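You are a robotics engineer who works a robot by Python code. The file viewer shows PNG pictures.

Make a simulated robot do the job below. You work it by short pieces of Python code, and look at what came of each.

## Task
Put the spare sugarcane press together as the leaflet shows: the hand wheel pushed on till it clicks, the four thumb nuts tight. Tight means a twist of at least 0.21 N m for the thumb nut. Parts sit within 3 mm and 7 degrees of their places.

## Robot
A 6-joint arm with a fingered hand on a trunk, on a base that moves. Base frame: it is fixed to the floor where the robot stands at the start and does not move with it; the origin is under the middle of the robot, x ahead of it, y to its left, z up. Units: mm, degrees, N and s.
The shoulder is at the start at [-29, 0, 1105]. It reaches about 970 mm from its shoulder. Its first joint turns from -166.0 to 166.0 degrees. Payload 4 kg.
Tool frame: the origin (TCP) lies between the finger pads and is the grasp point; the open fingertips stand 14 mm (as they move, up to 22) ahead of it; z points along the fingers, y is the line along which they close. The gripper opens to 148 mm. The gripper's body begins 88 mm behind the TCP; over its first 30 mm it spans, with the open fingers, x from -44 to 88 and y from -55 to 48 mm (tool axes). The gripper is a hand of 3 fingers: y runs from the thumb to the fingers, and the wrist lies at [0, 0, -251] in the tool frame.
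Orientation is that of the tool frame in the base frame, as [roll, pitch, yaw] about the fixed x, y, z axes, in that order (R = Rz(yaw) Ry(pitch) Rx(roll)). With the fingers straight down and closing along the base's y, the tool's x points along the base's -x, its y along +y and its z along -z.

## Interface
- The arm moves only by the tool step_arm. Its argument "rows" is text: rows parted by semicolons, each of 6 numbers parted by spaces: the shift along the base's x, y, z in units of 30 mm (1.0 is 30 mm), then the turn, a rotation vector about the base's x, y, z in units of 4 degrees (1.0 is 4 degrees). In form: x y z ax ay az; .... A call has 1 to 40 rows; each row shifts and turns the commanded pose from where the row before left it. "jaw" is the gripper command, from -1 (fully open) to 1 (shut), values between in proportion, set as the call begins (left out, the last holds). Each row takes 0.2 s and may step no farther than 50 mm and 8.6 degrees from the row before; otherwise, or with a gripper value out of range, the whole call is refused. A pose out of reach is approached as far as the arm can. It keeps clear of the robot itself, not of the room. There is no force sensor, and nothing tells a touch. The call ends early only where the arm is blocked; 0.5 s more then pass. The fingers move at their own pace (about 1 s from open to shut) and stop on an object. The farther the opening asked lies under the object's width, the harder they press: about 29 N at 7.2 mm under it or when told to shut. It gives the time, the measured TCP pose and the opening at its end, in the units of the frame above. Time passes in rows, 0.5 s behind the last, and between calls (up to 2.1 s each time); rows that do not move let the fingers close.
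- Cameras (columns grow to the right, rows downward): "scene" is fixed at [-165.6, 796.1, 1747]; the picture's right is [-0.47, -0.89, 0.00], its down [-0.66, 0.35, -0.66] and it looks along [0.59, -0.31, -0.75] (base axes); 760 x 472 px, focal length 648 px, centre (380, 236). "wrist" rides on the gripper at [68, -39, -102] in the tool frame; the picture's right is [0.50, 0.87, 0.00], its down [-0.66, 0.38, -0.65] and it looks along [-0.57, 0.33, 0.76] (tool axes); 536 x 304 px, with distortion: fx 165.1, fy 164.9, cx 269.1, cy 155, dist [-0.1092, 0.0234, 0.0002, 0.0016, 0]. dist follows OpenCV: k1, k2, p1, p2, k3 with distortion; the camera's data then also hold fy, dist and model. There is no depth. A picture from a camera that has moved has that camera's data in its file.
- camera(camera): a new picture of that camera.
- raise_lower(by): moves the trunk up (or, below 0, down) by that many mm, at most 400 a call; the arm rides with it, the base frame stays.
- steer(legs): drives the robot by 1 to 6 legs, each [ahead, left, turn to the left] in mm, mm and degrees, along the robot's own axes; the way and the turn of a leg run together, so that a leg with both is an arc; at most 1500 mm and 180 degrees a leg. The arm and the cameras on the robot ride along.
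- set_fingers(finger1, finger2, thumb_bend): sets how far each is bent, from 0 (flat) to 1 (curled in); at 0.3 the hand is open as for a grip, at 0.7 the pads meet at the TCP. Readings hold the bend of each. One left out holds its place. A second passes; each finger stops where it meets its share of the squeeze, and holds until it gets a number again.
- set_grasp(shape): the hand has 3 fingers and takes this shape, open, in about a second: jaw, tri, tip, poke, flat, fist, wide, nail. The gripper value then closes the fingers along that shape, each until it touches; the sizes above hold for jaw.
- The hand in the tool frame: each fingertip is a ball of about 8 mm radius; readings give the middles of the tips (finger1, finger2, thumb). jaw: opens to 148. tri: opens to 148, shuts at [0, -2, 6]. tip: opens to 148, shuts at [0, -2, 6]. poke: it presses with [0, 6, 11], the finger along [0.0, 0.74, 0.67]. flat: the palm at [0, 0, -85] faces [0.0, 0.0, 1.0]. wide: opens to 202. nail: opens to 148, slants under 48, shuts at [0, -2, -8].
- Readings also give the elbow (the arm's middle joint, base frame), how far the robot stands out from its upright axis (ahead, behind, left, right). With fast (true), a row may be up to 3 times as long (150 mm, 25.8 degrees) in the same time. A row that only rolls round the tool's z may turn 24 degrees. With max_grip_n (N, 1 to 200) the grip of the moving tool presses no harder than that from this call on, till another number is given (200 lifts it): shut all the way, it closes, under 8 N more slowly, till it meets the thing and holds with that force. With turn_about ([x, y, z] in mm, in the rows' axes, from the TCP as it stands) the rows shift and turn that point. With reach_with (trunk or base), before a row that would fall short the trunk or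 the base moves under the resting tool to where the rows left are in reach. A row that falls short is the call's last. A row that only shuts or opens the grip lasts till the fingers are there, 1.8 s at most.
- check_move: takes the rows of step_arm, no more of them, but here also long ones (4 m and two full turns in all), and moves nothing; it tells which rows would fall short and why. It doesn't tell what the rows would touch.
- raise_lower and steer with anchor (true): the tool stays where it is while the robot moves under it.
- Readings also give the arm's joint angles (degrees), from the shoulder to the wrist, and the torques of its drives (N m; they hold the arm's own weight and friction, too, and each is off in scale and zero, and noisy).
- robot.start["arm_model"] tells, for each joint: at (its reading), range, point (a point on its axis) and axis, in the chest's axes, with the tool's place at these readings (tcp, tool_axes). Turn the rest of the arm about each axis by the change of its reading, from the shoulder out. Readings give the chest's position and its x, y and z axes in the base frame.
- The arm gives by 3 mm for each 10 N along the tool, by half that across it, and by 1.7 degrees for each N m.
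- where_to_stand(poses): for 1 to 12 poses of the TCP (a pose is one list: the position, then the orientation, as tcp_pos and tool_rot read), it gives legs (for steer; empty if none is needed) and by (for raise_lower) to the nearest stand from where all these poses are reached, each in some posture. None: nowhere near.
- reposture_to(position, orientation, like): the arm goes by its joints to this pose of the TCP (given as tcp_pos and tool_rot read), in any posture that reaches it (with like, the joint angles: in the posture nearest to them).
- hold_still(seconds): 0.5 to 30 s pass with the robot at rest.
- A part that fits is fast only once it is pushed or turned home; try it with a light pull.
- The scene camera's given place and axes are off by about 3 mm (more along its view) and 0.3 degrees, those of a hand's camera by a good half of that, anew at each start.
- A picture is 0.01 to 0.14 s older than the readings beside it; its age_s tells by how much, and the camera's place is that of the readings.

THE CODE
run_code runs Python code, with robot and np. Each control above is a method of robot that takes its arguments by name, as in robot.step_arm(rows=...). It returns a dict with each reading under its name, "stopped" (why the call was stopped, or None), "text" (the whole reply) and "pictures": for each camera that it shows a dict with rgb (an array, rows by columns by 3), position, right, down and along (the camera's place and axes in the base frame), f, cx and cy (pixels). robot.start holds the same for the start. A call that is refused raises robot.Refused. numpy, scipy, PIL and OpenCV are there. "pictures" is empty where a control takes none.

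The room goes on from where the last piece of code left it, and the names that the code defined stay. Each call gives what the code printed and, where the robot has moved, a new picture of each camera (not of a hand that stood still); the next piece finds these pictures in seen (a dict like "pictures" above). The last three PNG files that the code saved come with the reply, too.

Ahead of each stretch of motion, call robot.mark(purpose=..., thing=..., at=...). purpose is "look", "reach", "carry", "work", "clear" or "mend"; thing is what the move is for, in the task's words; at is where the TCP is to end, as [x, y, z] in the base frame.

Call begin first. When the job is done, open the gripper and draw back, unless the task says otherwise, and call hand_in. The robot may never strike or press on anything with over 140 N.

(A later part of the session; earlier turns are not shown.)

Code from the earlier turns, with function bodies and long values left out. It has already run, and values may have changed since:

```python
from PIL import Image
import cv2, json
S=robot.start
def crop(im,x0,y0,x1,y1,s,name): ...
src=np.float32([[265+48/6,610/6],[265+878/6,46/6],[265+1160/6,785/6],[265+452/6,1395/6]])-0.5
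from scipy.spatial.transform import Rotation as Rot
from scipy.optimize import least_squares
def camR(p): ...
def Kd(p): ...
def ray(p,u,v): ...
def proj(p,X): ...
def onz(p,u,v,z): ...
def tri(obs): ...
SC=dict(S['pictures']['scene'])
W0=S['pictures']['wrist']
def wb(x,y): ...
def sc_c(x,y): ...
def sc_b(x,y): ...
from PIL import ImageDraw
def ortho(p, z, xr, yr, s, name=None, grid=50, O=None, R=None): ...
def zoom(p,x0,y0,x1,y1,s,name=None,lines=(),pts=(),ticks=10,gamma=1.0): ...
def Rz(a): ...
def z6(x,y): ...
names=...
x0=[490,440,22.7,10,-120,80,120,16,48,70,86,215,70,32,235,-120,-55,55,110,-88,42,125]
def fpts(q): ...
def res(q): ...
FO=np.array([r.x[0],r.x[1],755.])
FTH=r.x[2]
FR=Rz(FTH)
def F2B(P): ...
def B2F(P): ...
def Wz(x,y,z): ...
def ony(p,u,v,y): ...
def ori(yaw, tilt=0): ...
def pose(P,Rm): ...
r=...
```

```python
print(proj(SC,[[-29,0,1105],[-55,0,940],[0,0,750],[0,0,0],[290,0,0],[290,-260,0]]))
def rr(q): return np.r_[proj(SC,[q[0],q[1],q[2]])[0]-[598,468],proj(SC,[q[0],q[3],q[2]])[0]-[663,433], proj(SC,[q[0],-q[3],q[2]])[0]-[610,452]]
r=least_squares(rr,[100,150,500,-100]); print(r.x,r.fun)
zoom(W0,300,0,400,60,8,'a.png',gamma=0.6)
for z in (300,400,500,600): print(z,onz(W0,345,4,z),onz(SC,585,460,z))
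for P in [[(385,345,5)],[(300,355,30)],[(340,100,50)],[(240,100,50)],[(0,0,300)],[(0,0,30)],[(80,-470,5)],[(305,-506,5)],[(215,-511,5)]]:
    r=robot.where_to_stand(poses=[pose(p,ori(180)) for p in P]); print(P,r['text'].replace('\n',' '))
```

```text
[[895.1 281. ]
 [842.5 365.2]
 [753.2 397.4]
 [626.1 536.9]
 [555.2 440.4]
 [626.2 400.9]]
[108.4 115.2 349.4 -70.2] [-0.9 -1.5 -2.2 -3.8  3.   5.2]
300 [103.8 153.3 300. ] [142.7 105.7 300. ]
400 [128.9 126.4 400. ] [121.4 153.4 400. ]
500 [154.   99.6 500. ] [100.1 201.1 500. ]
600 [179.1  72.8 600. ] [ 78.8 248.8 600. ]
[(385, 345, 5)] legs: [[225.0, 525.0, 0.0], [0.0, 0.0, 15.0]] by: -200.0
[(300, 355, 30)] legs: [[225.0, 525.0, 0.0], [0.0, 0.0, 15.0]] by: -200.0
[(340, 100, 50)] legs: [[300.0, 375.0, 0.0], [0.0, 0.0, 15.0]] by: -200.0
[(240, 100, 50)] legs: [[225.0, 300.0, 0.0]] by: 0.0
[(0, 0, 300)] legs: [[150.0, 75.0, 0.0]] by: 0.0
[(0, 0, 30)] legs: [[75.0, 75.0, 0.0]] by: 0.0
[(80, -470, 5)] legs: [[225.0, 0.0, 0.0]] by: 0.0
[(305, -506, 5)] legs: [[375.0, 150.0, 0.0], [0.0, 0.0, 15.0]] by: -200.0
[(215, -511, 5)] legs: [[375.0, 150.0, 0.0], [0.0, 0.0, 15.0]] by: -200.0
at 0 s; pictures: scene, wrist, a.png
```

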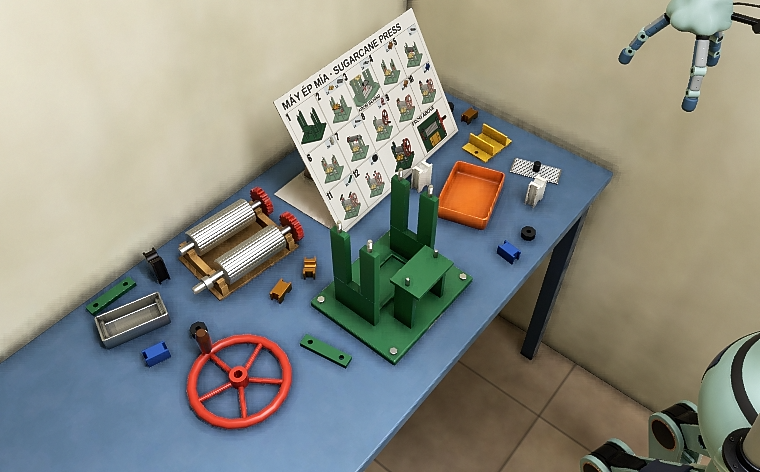

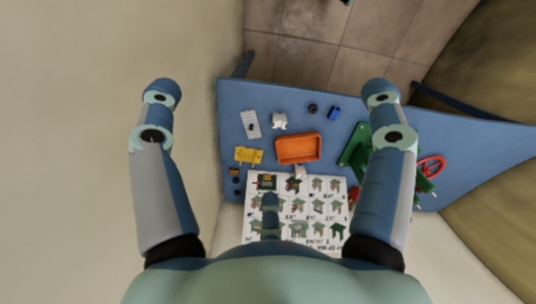

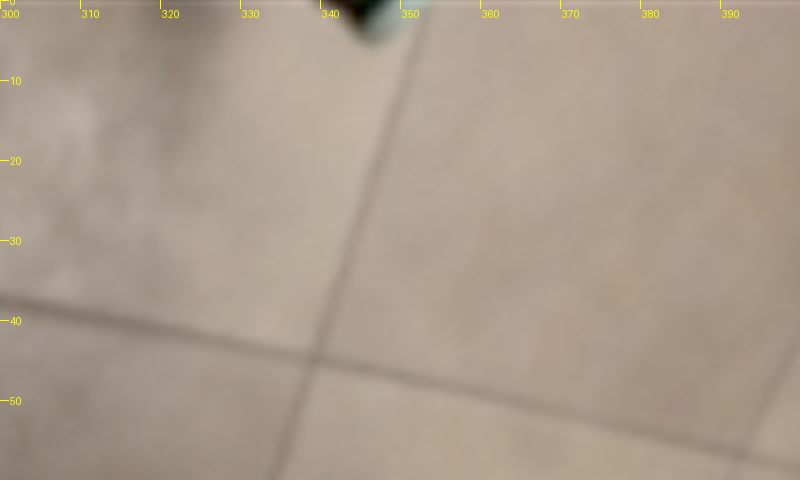

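```python
ST={'r':S}; PICS={}
def upd(r,name=None):
    if 'tcp_pos' in r: ST['r']=r
    if name and r.get('pictures'):
        for c,p in r['pictures'].items():
            p=dict(p); p['tcp']=np.array(ST['r']['tcp_pos']); p['rot']=np.array(ST['r']['tool_rot']); p['tips']=np.array(ST['r']['fingertips']); PICS[name+'_'+c[0]]=p
    return r
def toolR(r=None): return Rot.from_euler('xyz',(r or ST['r'])['tool_rot'],degrees=True).as_matrix()
def show(r=None):
    r=r or ST['r']
    print('t',r['t'],'stop',r['stopped'],'tcpF',B2F(r['tcp_pos']),'rot',r['tool_rot'],'w',r['grip_width'],'bend',r['bend'],'\n tips',r['fingertips'],'\n q',r['joint angles'],'tq',r['joint torques'],'\n robotF',B2F([*r['robot x, y, heading'][:2],755])[:2],round(r['robot x, y, heading'][2]-FTH,1),'chestF',B2F(r['chest position']),r['trunk travel left (down, up)'],r['stands out'])
def leg_to(xF,yF,hF):
    x,y,h=ST['r']['robot x, y, heading']; T=F2B([xF,yF,0]); d=np.array([T[0]-x,T[1]-y,0]); dh=hF+FTH-h
    a=np.radians(dh)/2; k=a/np.sin(a) if abs(a)>1e-6 else 1
    v=Rz(-(h+dh/2))@d*k
    return [round(float(v[0]),1),round(float(v[1]),1),round(float(dh),1)]
def snap(name,cams=('wrist','scene'),n=3):
    for c in cams:
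        rs=[robot.camera(camera=c) for i in range(n)]
        p=dict(rs[-1]['pictures'][c]); p['rgb']=np.mean([r['pictures'][c]['rgb'].astype(float) for r in rs],0).round().astype(np.uint8)
        p['tcp']=np.array(ST['r']['tcp_pos']); p['rot']=np.array(ST['r']['tool_rot']); p['tips']=np.array(ST['r']['fingertips']); PICS[name+'_'+c[0]]=p
def mark(purpose,thing,PF): robot.mark(purpose=purpose,thing=thing,at=[round(float(a),1) for a in F2B(PF)])
W0=dict(W0); W0['tcp']=np.array(S['tcp_pos']); W0['rot']=np.array(S['tool_rot']); W0['tips']=np.array(S['fingertips']); PICS['0_w']=W0; PICS['0_s']=SC
mark('reach','juice tray',(300,355,35))
L=leg_to(-450,-20,0); print(L)
r=upd(robot.steer(legs=[L])); show(); snap('1')
zoom(PICS['1_w'],120,20,440,270,4,'a.png',ticks=20)
```

```text
[129.2, 229.9, 22.4]
t 2.7 stop None tcpF [-50.7 -84.4 373.1] rot [179.9, 0.0, -156.9] w 147.9 bend [0.3, 0.3, 0.3] 
 tips [[70.7, 40.7, 6.6], [-71.3, 41.0, 6.2], [1.0, -81.9, 6.2]] 
 q [8.6, 1.2, 0.0, 101.3, 1.4, 69.0, -99.0] tq [-0.01, -11.54, 0.13, -7.09, 0.16, 0.0, 0.0] 
 robotF [-453.1  -26.6] 0.6 chestF [-514.5  -27.3  353.3] [-256.0, 61.0] [486.0, 290.0, 331.0, 260.0]
at 3 s; pictures: scene, wrist, a.png
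```

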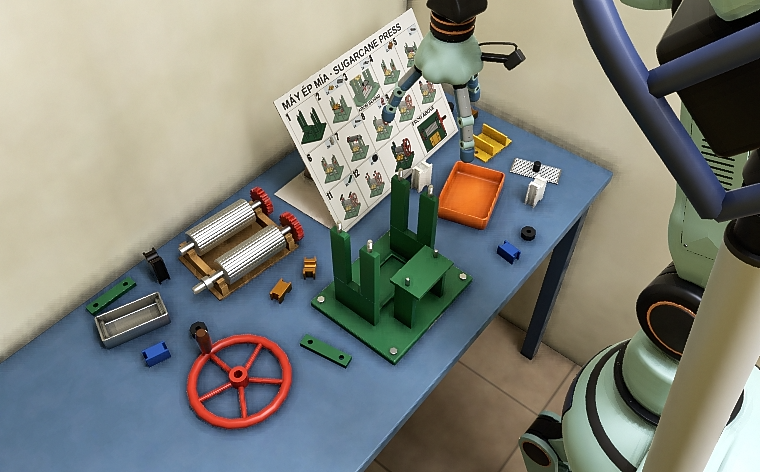

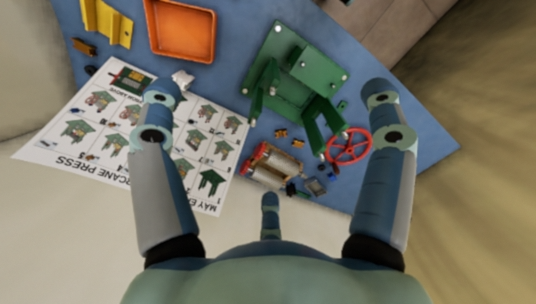

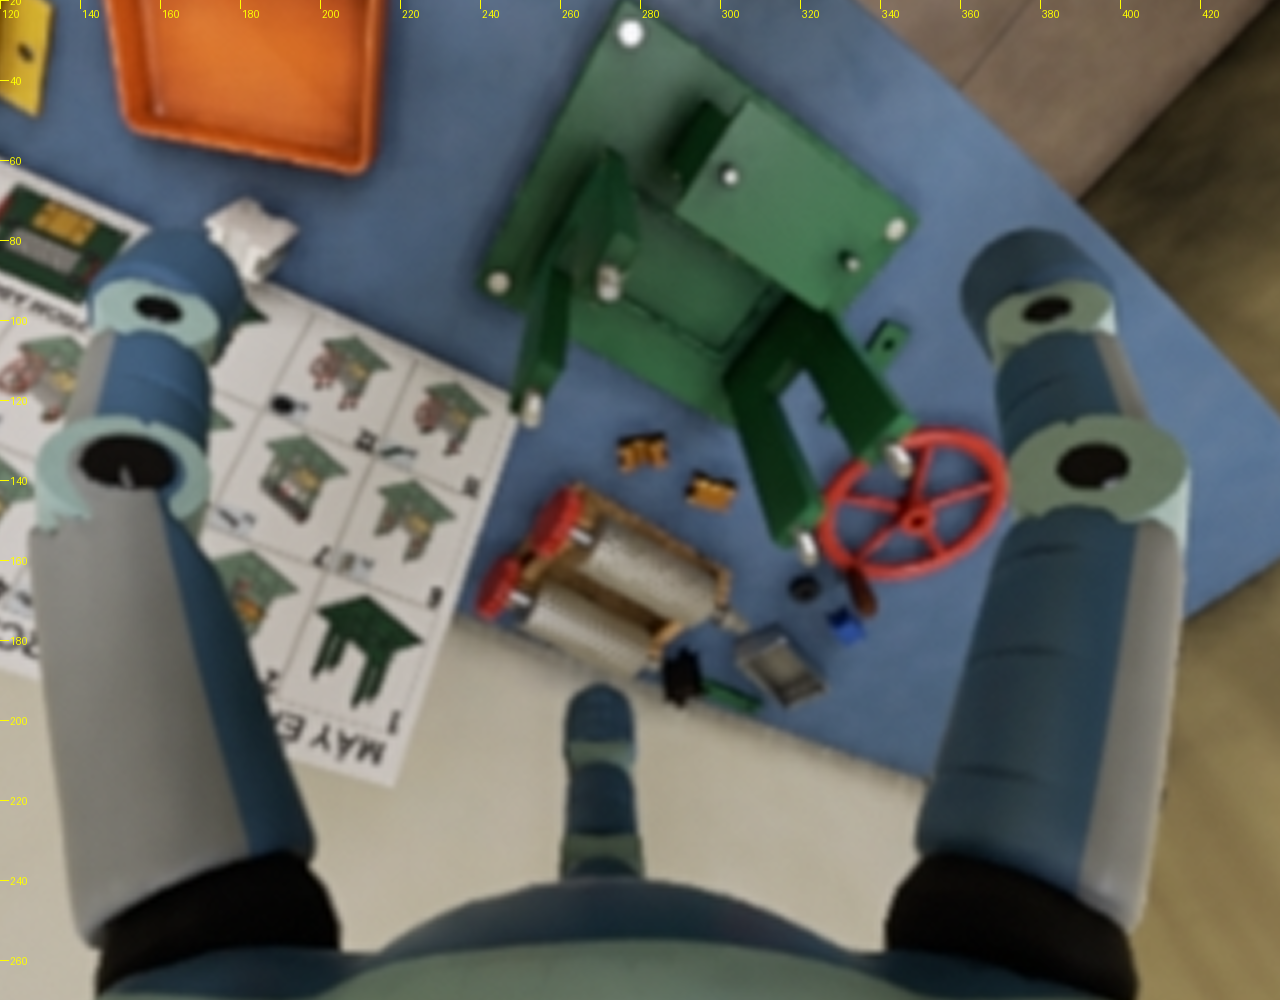

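```python
def planeview(p,O,ex,ey,w,h,s):
    a,b=np.meshgrid(np.arange(0,w,1/s),np.arange(0,h,1/s))
    P=np.array(O)+a.reshape(-1,1)*np.array(ex)+b.reshape(-1,1)*np.array(ey)
    uv=proj(p,F2B(P)).reshape(a.shape+(2,)).astype(np.float32)
    return Image.fromarray(cv2.remap(p['rgb'],uv[...,0],uv[...,1],cv2.INTER_CUBIC))
def leaf(p,s=3.2):
    TL=np.array([320,-50,255.]); BL=np.array([160,-50,0.]); ey=(BL-TL)/np.linalg.norm(BL-TL)
    return planeview(p,TL-ey*10,[0,-1,0],ey,440,325,s)
leaf(PICS['1_w']).save('a.png')
def hcat(L):
    o=Image.new('RGB',(sum(i.width for i in L),max(i.height for i in L))); x=0
    for i in L: o.paste(i,(x,0)); x+=i.width
    return o
def vcat(L):
    o=Image.new('RGB',(max(i.width for i in L),sum(i.height for i in L))); y=0
    for i in L: o.paste(i,(0,y)); y+=i.height
    return o
hcat([zoom(SC,270,140,340,230,8,gamma=.6),zoom(PICS['1_w'],50,0,140,90,8,gamma=.7)]).save('b.png')
```

```text
at 3 s; pictures: a.png, b.png
```

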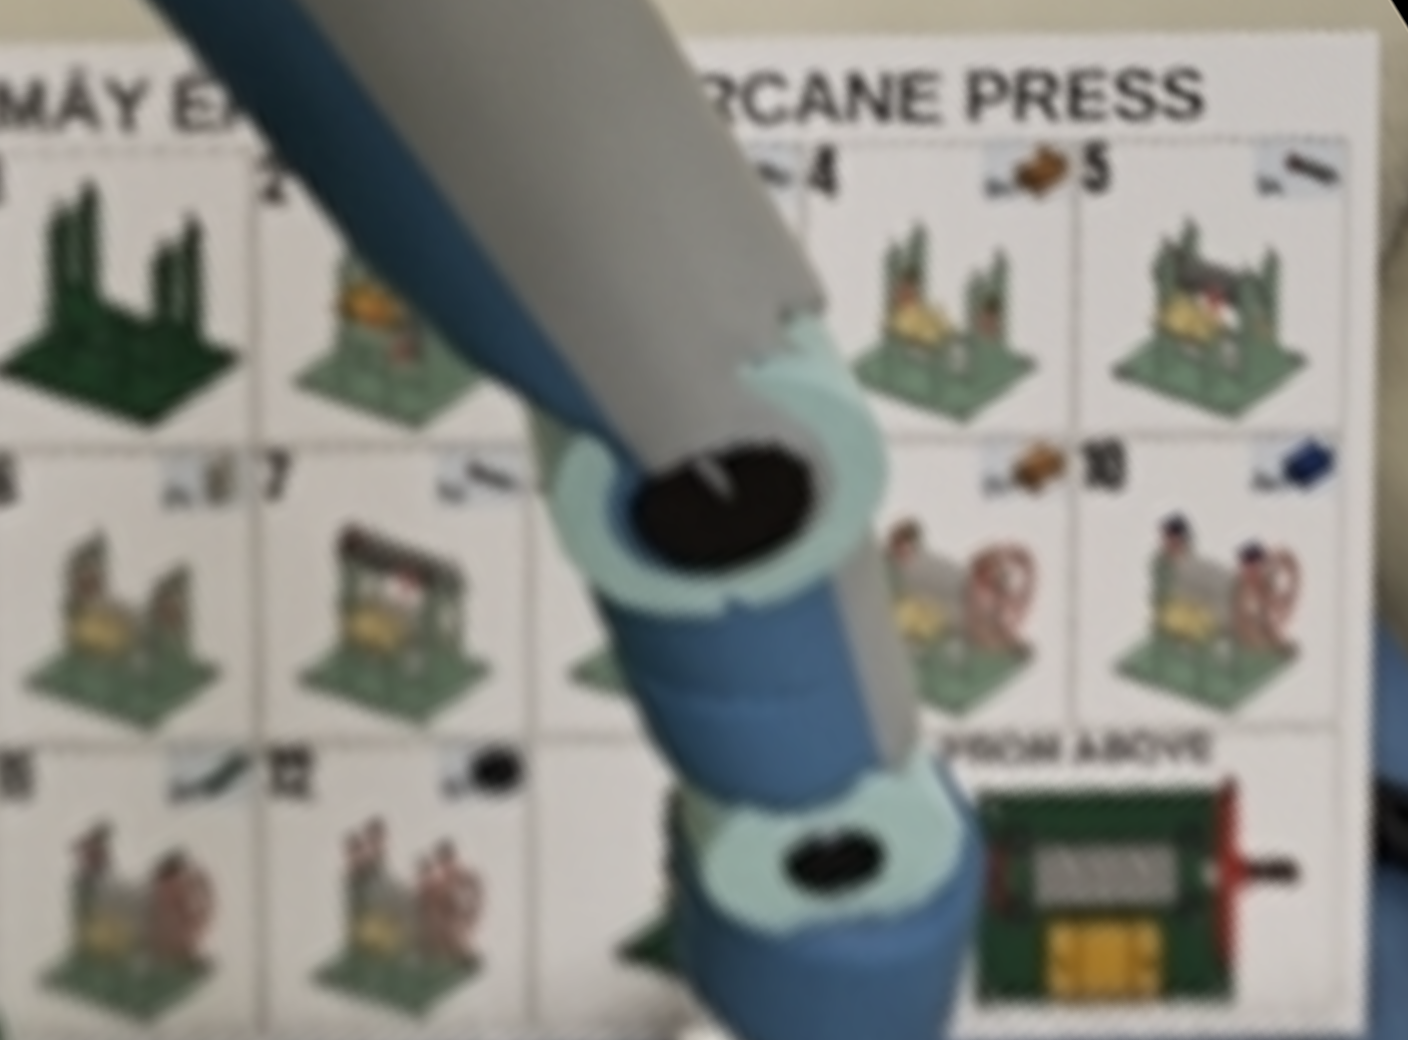

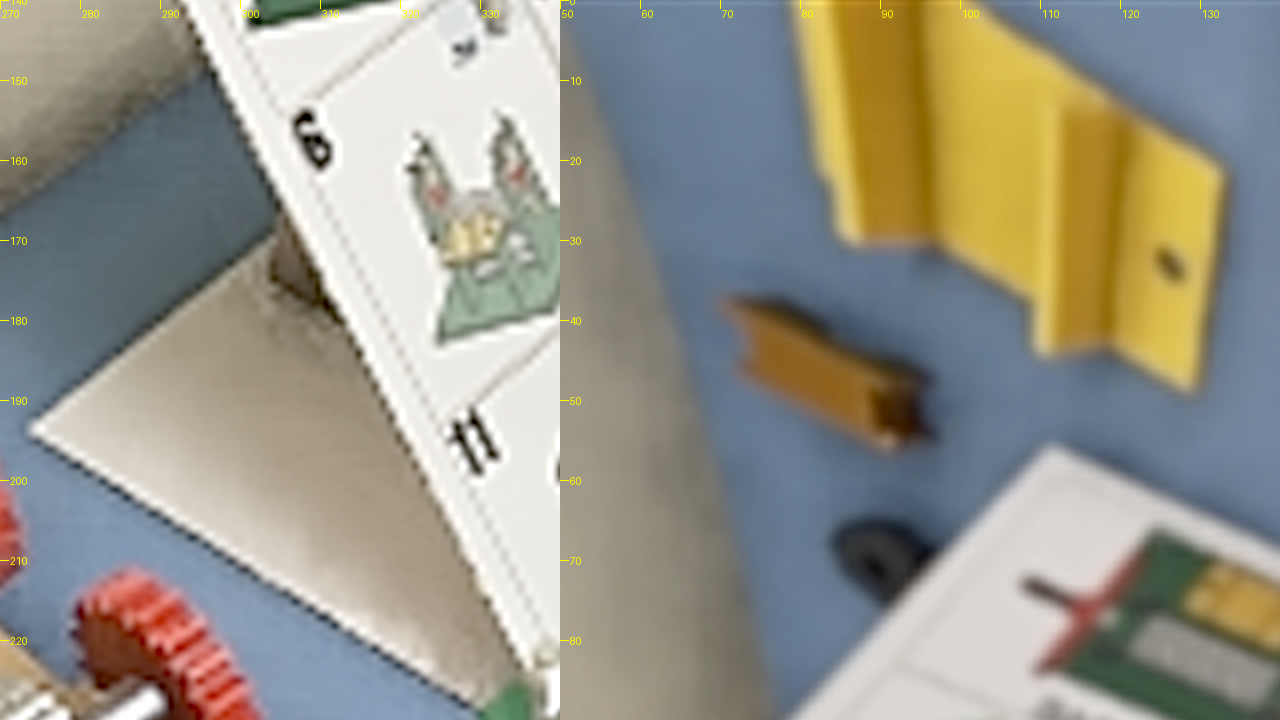

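```python
def ortho2(p,z,xr,yr,s,grid=50):
    xs=np.arange(xr[1],xr[0],-1/s); ys=np.arange(yr[1],yr[0],-1/s)
    X,Y=np.meshgrid(xs,ys,indexing='ij')
    P=F2B(np.stack([X.ravel(),Y.ravel(),np.full(X.size,float(z))],1))
    c=(P-p['position'])@camR(p).T
    uv=proj(p,P); uv[(c[:,2]<1)|(np.hypot(c[:,0],c[:,1])>2.6*c[:,2])]=-10
    uv=uv.reshape(X.shape+(2,)).astype(np.float32)
    I=Image.fromarray(cv2.remap(p['rgb'],uv[...,0],uv[...,1],cv2.INTER_CUBIC)); d=ImageDraw.Draw(I,'RGBA')
    if grid:
        for x in np.arange(np.ceil(xr[0]/grid)*grid,xr[1],grid):
            v=(xr[1]-x)*s; d.line([(0,v),(I.width,v)],fill=(255,255,0,60)); d.text((2,v),str(int(x)),fill=(255,255,255))
        for y in np.arange(np.ceil(yr[0]/grid)*grid,yr[1],grid):
            u=(yr[1]-y)*s; d.line([(u,0),(u,I.height)],fill=(255,255,0,60)); d.text((u,2),str(int(y)),fill=(255,255,255))
    return I
vcat([ortho2(PICS[k],0,(-230,450),(-620,1100),0.8,100) for k in ('0_w','1_w')]).save('a.png')
zoom(PICS['1_w'],230,120,350,210,10,'b.png',gamma=.7)
```

```text
at 3 s; pictures: a.png, b.png
```

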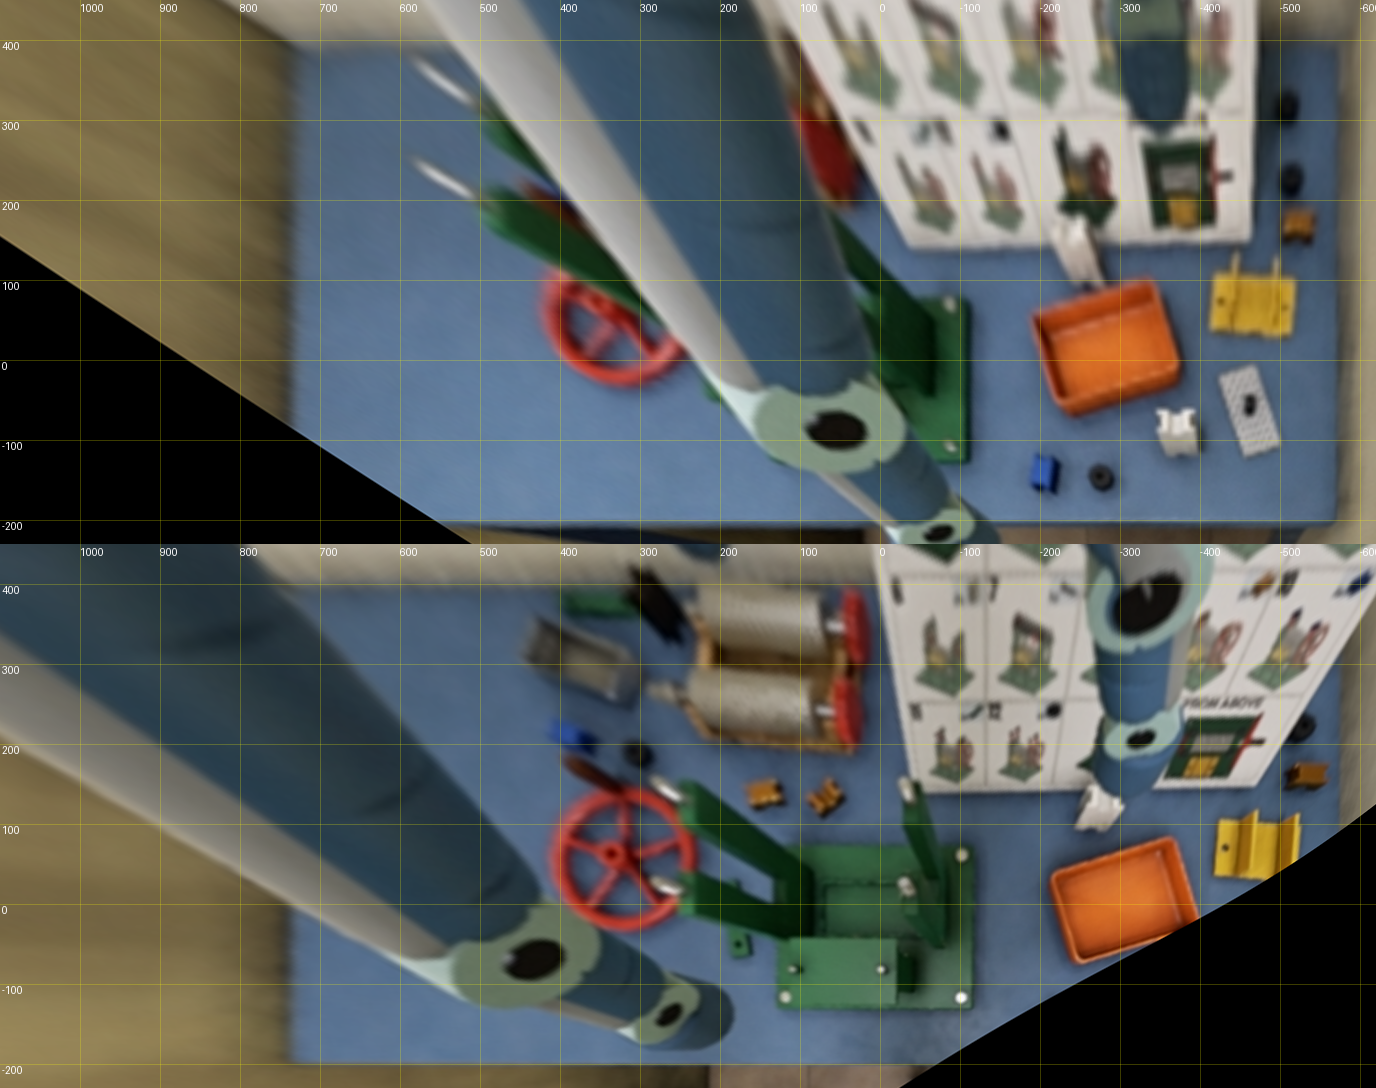

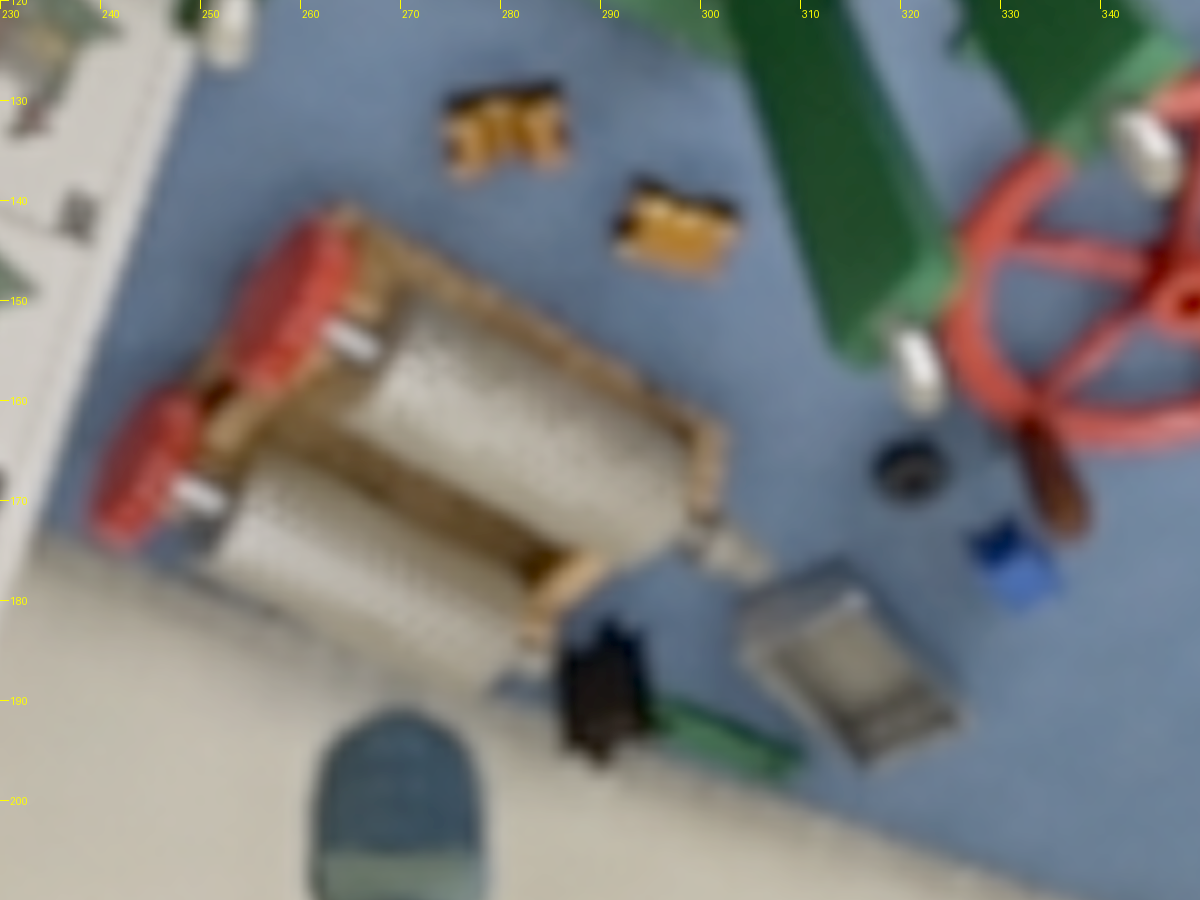

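```python
zoom(PICS['1_s'],500,0,760,472,2.5,'a.png',ticks=20,gamma=.8)
st0=S['robot x, y, heading']; st1=ST['r']['robot x, y, heading']
sil0=[(698,420),(702,381),(715,358),(735,340),(759,331),(703,450)]
sil1=[(562,420),(566,395),(580,372),(600,352),(625,341),(565,450),(571,470)]
def rs(q):
    o=[]
    for st,sil in((st0,sil0),(st1,sil1)):
        Rr=Rz(st[2]); D=np.array([1/q[2],1/q[3],1/q[4]])
        for uv in sil:
            oo=(Rr.T@(SC['position']-[st[0],st[1],0])-[q[0],0,q[1]])*D; d=Rr.T@ray(SC,*uv)*D; d/=np.linalg.norm(d)
            o.append((np.linalg.norm(np.cross(oo,d))-1)*150)
    return np.r_[o,(q[2]-q[3])*.03,(q[2]-q[4])*.03]
r=least_squares(rs,[-50,700,150,150,150]); print(r.x,r.fun)
AM=S['arm_model']
def fk(q):
    T=np.eye(4); pts=[]
    for i in range(7):
        pts.append((T@np.r_[AM['point'][i],1])[:3])
        if i==2: continue
        ax=np.array(AM['axis'][i]); ax=ax/np.linalg.norm(ax); Rm=Rot.from_rotvec(ax*np.radians(q[i]-AM['at'][i])).as_matrix(); p=np.array(AM['point'][i])
        M=np.eye(4); M[:3,:3]=Rm; M[:3,3]=p-Rm@p; T=T@M
    return (T@np.r_[AM['tcp'],1])[:3], T[:3,:3]@np.array(AM['tool_axes']).T, np.array(pts)
def chest(r=None):
    r=r or ST['r']; return np.array(r['chest position']),np.array(r['chest axes']).T
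c,Cm=chest(); p,Rm,pts=fk(ST['r']['joint angles']); print(c+Cm@p,ST['r']['tcp_pos'],(Cm@Rm-toolR()).round(3))
print(robot.check_move(rows='12 14 -11 0 0 0')['text'])
```

```text
[-144.7  799.3  219.7  173.6  174.6] [ 0.2  1.2  0.8  0.9 -1.1  0.7 -0.5  0.3 -1.   0.6  0.1 -1.  -1.   1.4  1.4]
[ 473.9  346.1 1127.4] [475.4, 344.3, 1128.1] [[-0.  0.  0.]
 [ 0.  0. -0.]
 [-0. -0.  0.]]
would fall short: row 1 (row 1: the arm is stretched; short by 278.0 mm and 0.0 degrees; no clear posture reaches the last pose from here; it does with the base 300.0 mm ahead and 0.0 to the left; with reach_with the robot looks for a place from which the rows are in reach)
fingertips at the last pose, as now bent (base frame): [[754.0, 775.0, 792.0], [884.0, 831.0, 792.0], [867.0, 690.0, 792.0]]
at 3 s; pictures: scene, wrist, a.png
```

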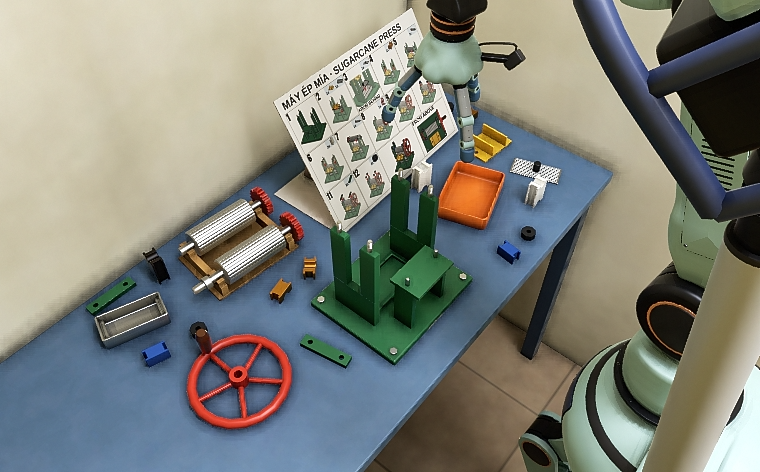

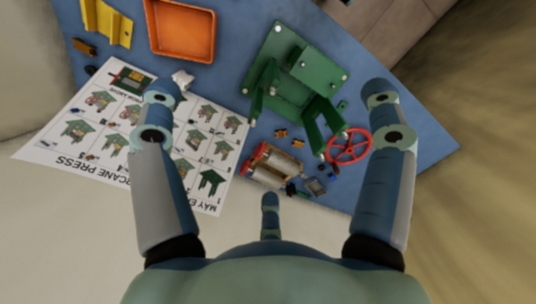

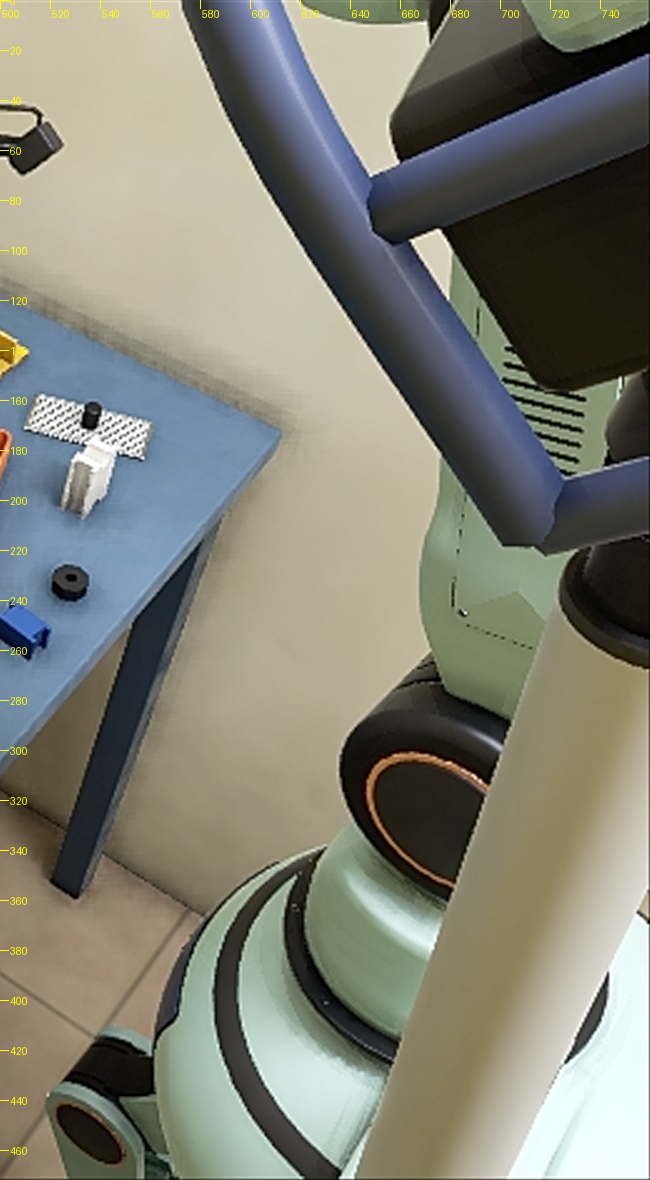

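```python
from scipy.ndimage import map_coordinates, gaussian_filter
CAL={'w':np.zeros(6),'s':np.zeros(6)}
def kind(p): return 'w' if 'dist' in p else 's'
def cor(p,e=None):
    e=CAL[kind(p)] if e is None else e
    q=dict(p); R0=camR(p); U,_,Vt=np.linalg.svd(R0); R0=U@Vt
    R=Rot.from_rotvec(np.radians(e[3:6])).as_matrix()@R0
    q['position']=p['position']+R0.T@e[:3]; q['right'],q['down'],q['along']=R
    if kind(p)=='s': q['cx']=379.5; q['cy']=235.5
    return q
def C(k): return cor(PICS[k])
def box_edges(lo,hi):
    E=[];c=[lo,hi]
    for a in range(3):
        b,d=(a+1)%3,(a+2)%3
        for i in(0,1):
            for j in(0,1):
                p=np.zeros(3);p[b]=c[i][b];p[d]=c[j][d];q=p.copy();p[a]=lo[a];q[a]=hi[a];E.append((p,q))
    return E
def occl(cam,P,boxes,eps=0.6):
    d=cam-P; L=np.linalg.norm(d,axis=1,keepdims=True); d=d/L; hid=np.zeros(len(P),bool)
    for lo,hi in boxes:
        lo=np.array(lo)+eps*.3;hi=np.array(hi)-eps*.3
        with np.errstate(all='ignore'):
            t1=(lo-P)/d;t2=(hi-P)/d
        tn=np.minimum(t1,t2).max(1);tf=np.maximum(t1,t2).min(1)
        hid|=(tf>tn)&(tf>0)&(tn<L[:,0])
    return hid
def hand_caps(p):
    # rough capsules of the fingers in the base frame
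    Rt=Rot.from_euler('xyz',p['rot'],degrees=True).as_matrix(); o=[]
    for t in p['tips']:
        r=np.hypot(t[0],t[1]); u=np.array([t[0],t[1],0])/max(r,1e-3); z=np.array([0,0,1.])
        a=t; b=t-z*18; base=u*36-z*88; m=(b+base)/2+u*12
        for s,e,rad in((a,b,10),(b,m,12),(m,base,13)): o.append((p['tcp']+Rt@s,p['tcp']+Rt@e,rad))
    o.append((p['tcp']+Rt@[0,0,-112],p['tcp']+Rt@[0,0,-250],42))
    return o
def occl_caps(cam,P,caps):
    hid=np.zeros(len(P),bool); d=P-cam; L=np.linalg.norm(d,axis=1); d=d/L[:,None]
    for a,b,rad in caps:
        for s in np.linspace(0,1,7):
            c=a+(b-a)*s-cam; t=d@c; hid|=(np.linalg.norm(c-d*t[:,None],axis=1)<rad)&(t>0)&(t<L)
    return hid
def find_edges(p,P,T,rng=3,minc=6,sig=0.6):
    im=p['rgb'].astype(float); uv=proj(p,P); t=proj(p,P+T*0.5)-uv; tl=np.linalg.norm(t,axis=1,keepdims=True); t/=tl+1e-9; n=np.stack([-t[:,1],t[:,0]],1)
    s=np.arange(-rng-1,rng+1.01,0.25); prof=0
    for o in(-1,0,1):
        q=uv[:,None]+n[:,None]*s[None,:,None]+t[:,None]*o
        prof=prof+np.stack([map_coordinates(im[...,c],[q[...,1],q[...,0]],order=3,mode='nearest') for c in range(3)],-1)/3
    g=np.linalg.norm(gaussian_filter(prof,(0,sig*4,0),order=(0,1,0)),axis=2)*4
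    pk=np.zeros_like(g,bool); pk[:,1:-1]=(g[:,1:-1]>g[:,:-2])&(g[:,1:-1]>=g[:,2:]); pk[:,np.abs(s)>rng]=False
    sc=np.where(pk,g*np.exp(-(s/rng)**2),0); i=sc.argmax(1).clip(1,len(s)-2); k=np.arange(len(P))
    a,b,c=g[k,i-1],g[k,i],g[k,i+1]; off=s[i]+0.25*0.5*(a-c)/(a-2*b+c-1e-9)
    h,w=im.shape[:2]; cc=(P-p['position'])@camR(p).T
    ok=(sc.max(1)>0)&(b>minc)&(uv[:,0]>3)&(uv[:,0]<w-4)&(uv[:,1]>3)&(uv[:,1]<h-4)&(cc[:,2]>5)&(np.hypot(cc[:,0],cc[:,1])<2.4*cc[:,2])
    return uv+n*off[:,None],n,ok,b
FD=dict(bt=12,bx0=-120,bx1=80,by=120,px0=17,px1=47,py0=74,py1=86,ph=204,sh=82,tx0=-113,tx1=-51,ty=50,tz=117,tb=112)
def frame_boxes(D):
    G=type('G',(),D); B=[((G.bx0,-G.by,0),(G.bx1,G.by,G.bt)),((G.tx0,-G.ty,G.tb),(G.tx1,G.ty,G.tz))]
    for s in(1,-1):
        y0,y1=sorted((s*G.py0,s*G.py1))
        B+=[((-G.px1,y0,G.bt),(G.px1,y1,G.sh)),((G.px0,y0,G.sh),(G.px1,y1,G.ph)),((-G.px1,y0,G.sh),(-G.px0,y1,G.ph))]
    return B
def samples(segs,n):
    P=[];T=[]
    for (a,b),k in zip(segs,n):
        a=np.array(a,float);b=np.array(b,float);t=(b-a)/np.linalg.norm(b-a)
        for s in (np.arange(k)+1)/(k+1): P.append(a+(b-a)*s);T.append(t)
    return np.array(P),np.array(T)
def frame_segs(D): return [e for b in frame_boxes(D) for e in box_edges(*b)]
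FN=[max(1,int(np.linalg.norm(b-a)/9)) for a,b in frame_segs(FD)]
EXTRA=[((-100,35,12),(-60,47,112)),((-100,-47,12),(-60,-35,112))]+[((sx*32-5,sy*80-5,204),(sx*32+5,sy*80+5,231)) for sx in(1,-1) for sy in(1,-1)]
FP=np.array([FO[0],FO[1],FO[2],FTH])
def frame_fit(keys,free=(),its=(5,3,2,1.5),extra=[],pnoise=True):
    global FP,FD
    x=np.r_[FP,CAL['w'],CAL['s'],[FD[k] for k in free],np.zeros(6*len(keys))]; nf=16+len(free)
    def un(x):
        D=dict(FD); D.update(zip(free,x[16:nf])); P,T=samples(frame_segs(D),FN); R=Rz(x[3])
        cams=[cor(PICS[k],(x[4:10] if k[-1]=='w' else x[10:16])+x[nf+6*i:nf+6*i+6]) for i,k in enumerate(keys)]
        return D,P,P@R.T+x[:3],T@R.T,cams
    for rng in its:
        D,Pf,P,T,cams=un(x); M=[]
        for k,c in zip(keys,cams):
            uv,n,ok,b=find_edges(c,P,T,rng)
            ok&=~occl((c['position']-x[:3])@Rz(x[3]),Pf,frame_boxes(D)+EXTRA+(extra.get(k,[]) if isinstance(extra,dict) else extra))
            if 'tcp' in c: ok&=~occl_caps(c['position'],P,hand_caps(c))
            M.append((uv[ok],n[ok],ok,np.minimum(b[ok]/25,1)))
        def f(x):
            D,Pf,P,T,cams=un(x)
            o=[((proj(c,P[m[2]])-m[0])*m[1]).sum(1)*m[3]/0.35 for c,m in zip(cams,M)]
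            o=[np.sign(a)*np.sqrt(np.log1p(a*a))*.6 for a in o]
            pn=np.concatenate([x[nf+6*i:nf+6*i+6]/(np.array([.3]*3+[.06]*3) if k[-1]=='w' else 1e-3) for i,k in enumerate(keys)])
            return np.r_[np.concatenate(o),x[4:7]/1.5,x[7:10]/.25,x[10:13]/3,x[13:16]/.3,pn]
        x=least_squares(f,x,x_scale='jac',max_nfev=15).x
    D,Pf,P,T,cams=un(x)
    print('rms',[(k,len(m[0]),round(float(np.median(np.abs(((proj(c,P[m[2]])-m[0])*m[1]).sum(1)))),2)) for k,c,m in zip(keys,cams,M)])
    FP=x[:4].copy(); CAL['w']=x[4:10].copy(); CAL['s']=x[10:16].copy(); FD={k:round(float(v),2) for k,v in D.items()}
    with np.printoptions(precision=2): print('FP',FP,'\nw',CAL['w'],'\ns',CAL['s'],'\n',FD,'\n',x[nf:].reshape(-1,6)[[k[-1]=='w' for k in keys]])
    setF()
def setF():
    global FO,FTH,FR
    FO=FP[:3].copy(); FTH=float(FP[3]); FR=Rz(FTH)
def wire(boxes): return [F2B(np.array(e)) for b in boxes for e in box_edges(*b)]
hcat([zoom(C('1_w'),230,10,360,170,5,lines=wire(frame_boxes(FD)),ticks=20),zoom(C('0_w'),320,110,450,210,5,lines=wire(frame_boxes(FD)),ticks=20)]).save('a.png')
```

```text
at 3 s; pictures: a.png
```

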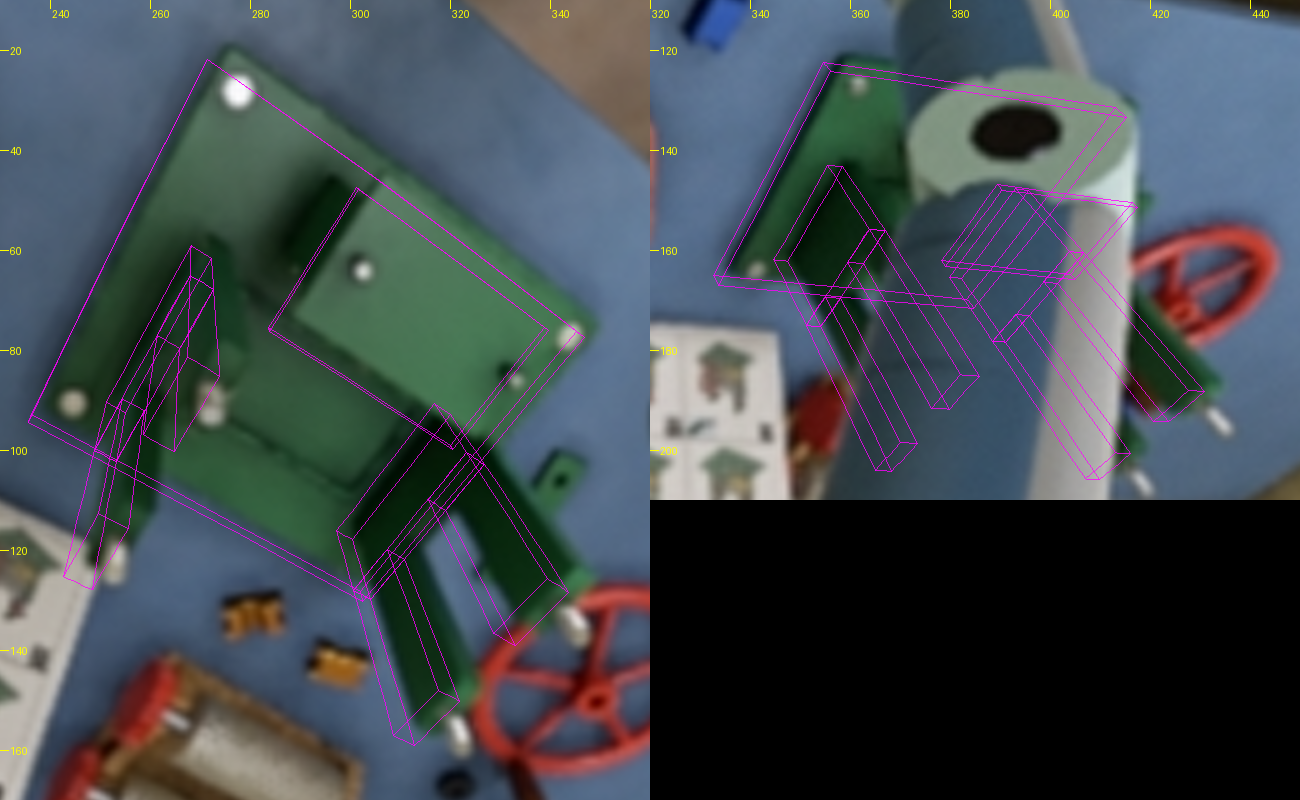

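```python
def zz(x0,y0,s): return lambda x,y:(x0+x/s,y0+y/s)
a1=zz(230,10,5); a0=lambda x,y:(320+(x-650)/5,110+y/5)
obs=[('1_w',(-120,-120,12),a1(229,42)),('1_w',(-120,120,12),a1(600,326)),('1_w',(80,-120,12),a1(48,408)),('1_w',(-113,-50,117),a1(386,172)),('1_w',(-51,-50,117),a1(293,313)),('1_w',(-81,-40,133),a1(363,271)),('1_w',(-81,40,133),a1(516,380)),
('1_w',(-32,80,228),a1(580,638)),('1_w',(32,80,228),a1(462,745)),('1_w',(-32,-80,228),a1(212,415)),('1_w',(32,-80,228),a1(112,572)),
('0_w',(-120,-120,12),a0(840,52)),('0_w',(80,-120,12),a0(727,277)),('0_w',(-32,80,228),a0(1228,432)),('0_w',(32,80,228),a0(1150,491))]
for P,uv in fpts([0,0,0,12,-120,80,120,17,47,74,86,204,82,32,229,-113,-51,50,117,-81,40,133]): obs.append(('0_s',P,z6(*uv)))
def f(x):
    o=[(proj(cor(PICS[k],x[4:10] if k[-1]=='w' else x[10:16]),Rz(x[3])@P+x[:3])[0]-uv)/.4 for k,P,uv in obs]
    return np.r_[np.concatenate(o),x[4:7]/1.5,x[7:10]/.25,x[10:13]/3,x[13:16]/.3]
r=least_squares(f,np.r_[FP,np.zeros(12)]); 
with np.printoptions(precision=2): print(r.x,r.fun[:30]*.4)
FP=r.x[:4]; CAL['w']=r.x[4:10]; CAL['s']=r.x[10:16]; setF()
frame_fit(['0_s','0_w','1_w'],free=['px0','px1','py0','py1','ph','sh','tx0','tx1','tz'],its=(2,1.5,1.5))
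hcat([zoom(C('1_w'),230,10,360,170,5,lines=wire(frame_boxes(FD)),ticks=20),zoom(C('0_s'),300,160,480,370,4,lines=wire(frame_boxes(FD)),ticks=20)]).save('a.png')
```

```text
[478.94 441.72 755.19  22.47  -0.16  -0.72  -0.06   0.1    0.07  -0.04  -0.25   3.77  -5.62   0.11  -0.22  -0.05] [-0.05  0.09  0.82 -0.   -1.06  0.5  -0.05 -0.14  0.    0.45 -0.02 -0.02  0.1   0.07 -0.19 -0.51  0.19  0.06 -0.42 -0.4   0.32 -0.18  1.07  1.24
  0.42 -0.12 -0.37 -0.43 -0.44 -0.16]
rms [('0_s', 414, 0.12), ('0_w', 123, 0.21), ('1_w', 361, 0.32)]
FP [480.39 441.   753.09  22.44] 
w [-0.67  0.44  0.67 -0.15  0.2  -0.06] 
s [-0.39  1.37 -2.37  0.19 -0.25 -0.06] 
 {'bt': 12.0, 'bx0': -120.0, 'bx1': 80.0, 'by': 120.0, 'px0': 15.89, 'px1': 47.19, 'py0': 72.84, 'py1': 86.28, 'ph': 207.44, 'sh': 82.19, 'tx0': -112.99, 'tx1': -50.82, 'ty': 50.0, 'tz': 118.97, 'tb': 112.0} 
 [[-0.08 -0.01  0.03  0.    0.04  0.01]
 [ 0.05  0.03 -0.01 -0.01 -0.02 -0.01]]
at 3 s; pictures: a.png
```

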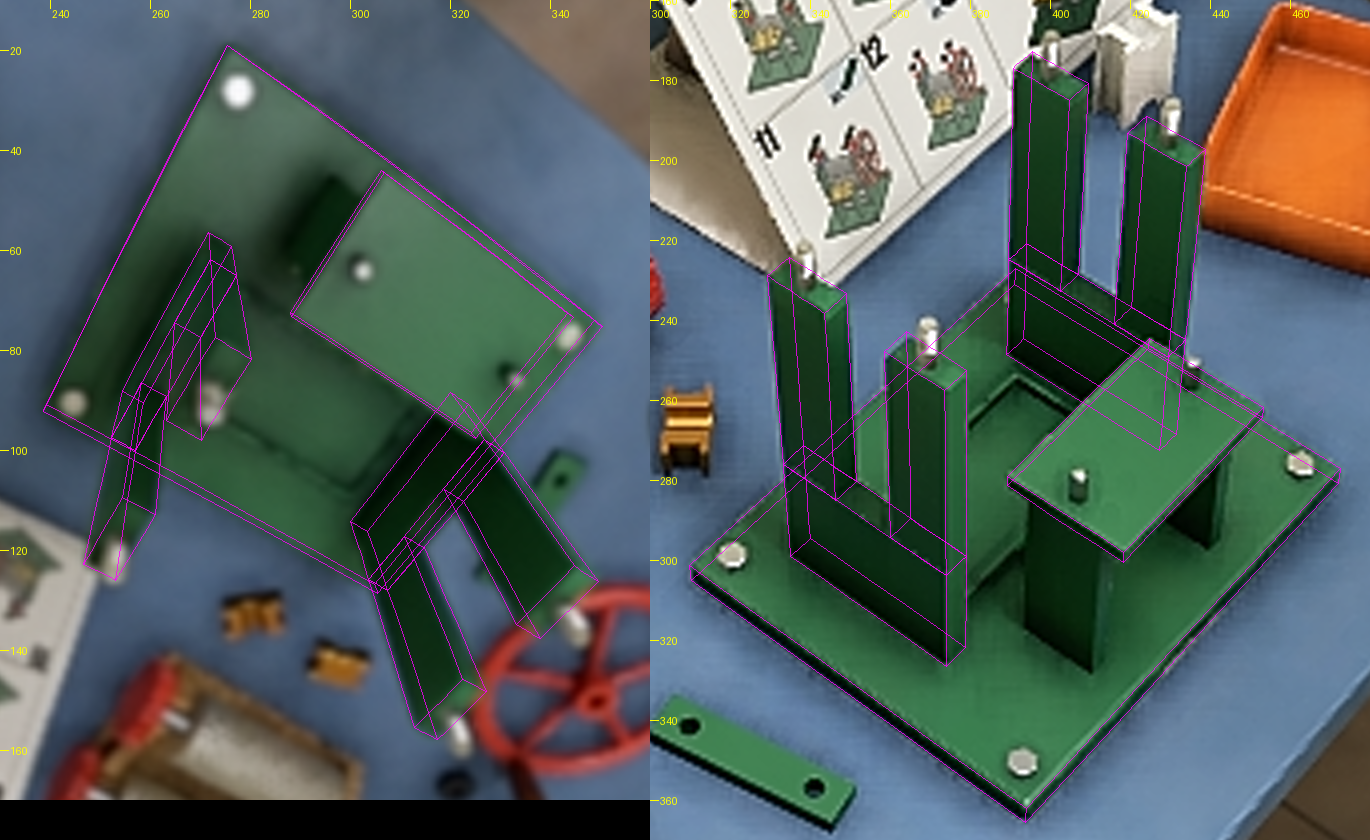

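```python
s0=C('0_s')
hcat([zoom(s0,75,235,185,375,7,gamma=.8),zoom(s0,365,240,420,320,9,gamma=.5)]).save('a.png')
def Fz(p,u,v,z): return B2F(onz(p,u,v,FO[2]+z))
s1=C('1_s')
print('back edge',Fz(s0,0,362,0),Fz(s0,150,254,0),Fz(s0,280,160,0),'front',Fz(s0,362,468,0),Fz(s0,611,174,0))
for uv in [(498,314),(540,341),(654,412)]: print('wall/floor',Fz(s0,*uv,-FO[2]))
print(Fz(C('1_w'),460,150,0),Fz(C('1_w'),350,215,0),Fz(C('1_w'),235,175,0))
print(proj(s1,PICS['1_s']['tcp']+PICS['1_s']['tips']@toolR().T))
zoom(s1,375,0,535,170,6,'b.png',pts=list(PICS['1_s']['tcp']+PICS['1_s']['tips']@toolR().T))
```

```text
back edge [411.9 552.4   0. ] [410.6 234.3   0. ] [ 410.1 -126.4    0. ] front [-194.4  291.7    0. ] [-189.7 -565.8    0. ]
wall/floor [  -1.5 -589.6 -753.1]
wall/floor [-158.6 -587.6 -753.1]
wall/floor [-535.6 -589.6 -753.1]
[-178.9  750.4    0. ] [409.5 725.3   0. ] [421.1  10.9   0. ]
[[467.6 154.4]
 [390.3 115.1]
 [474.2  95.5]]
at 3 s; pictures: a.png, b.png
```

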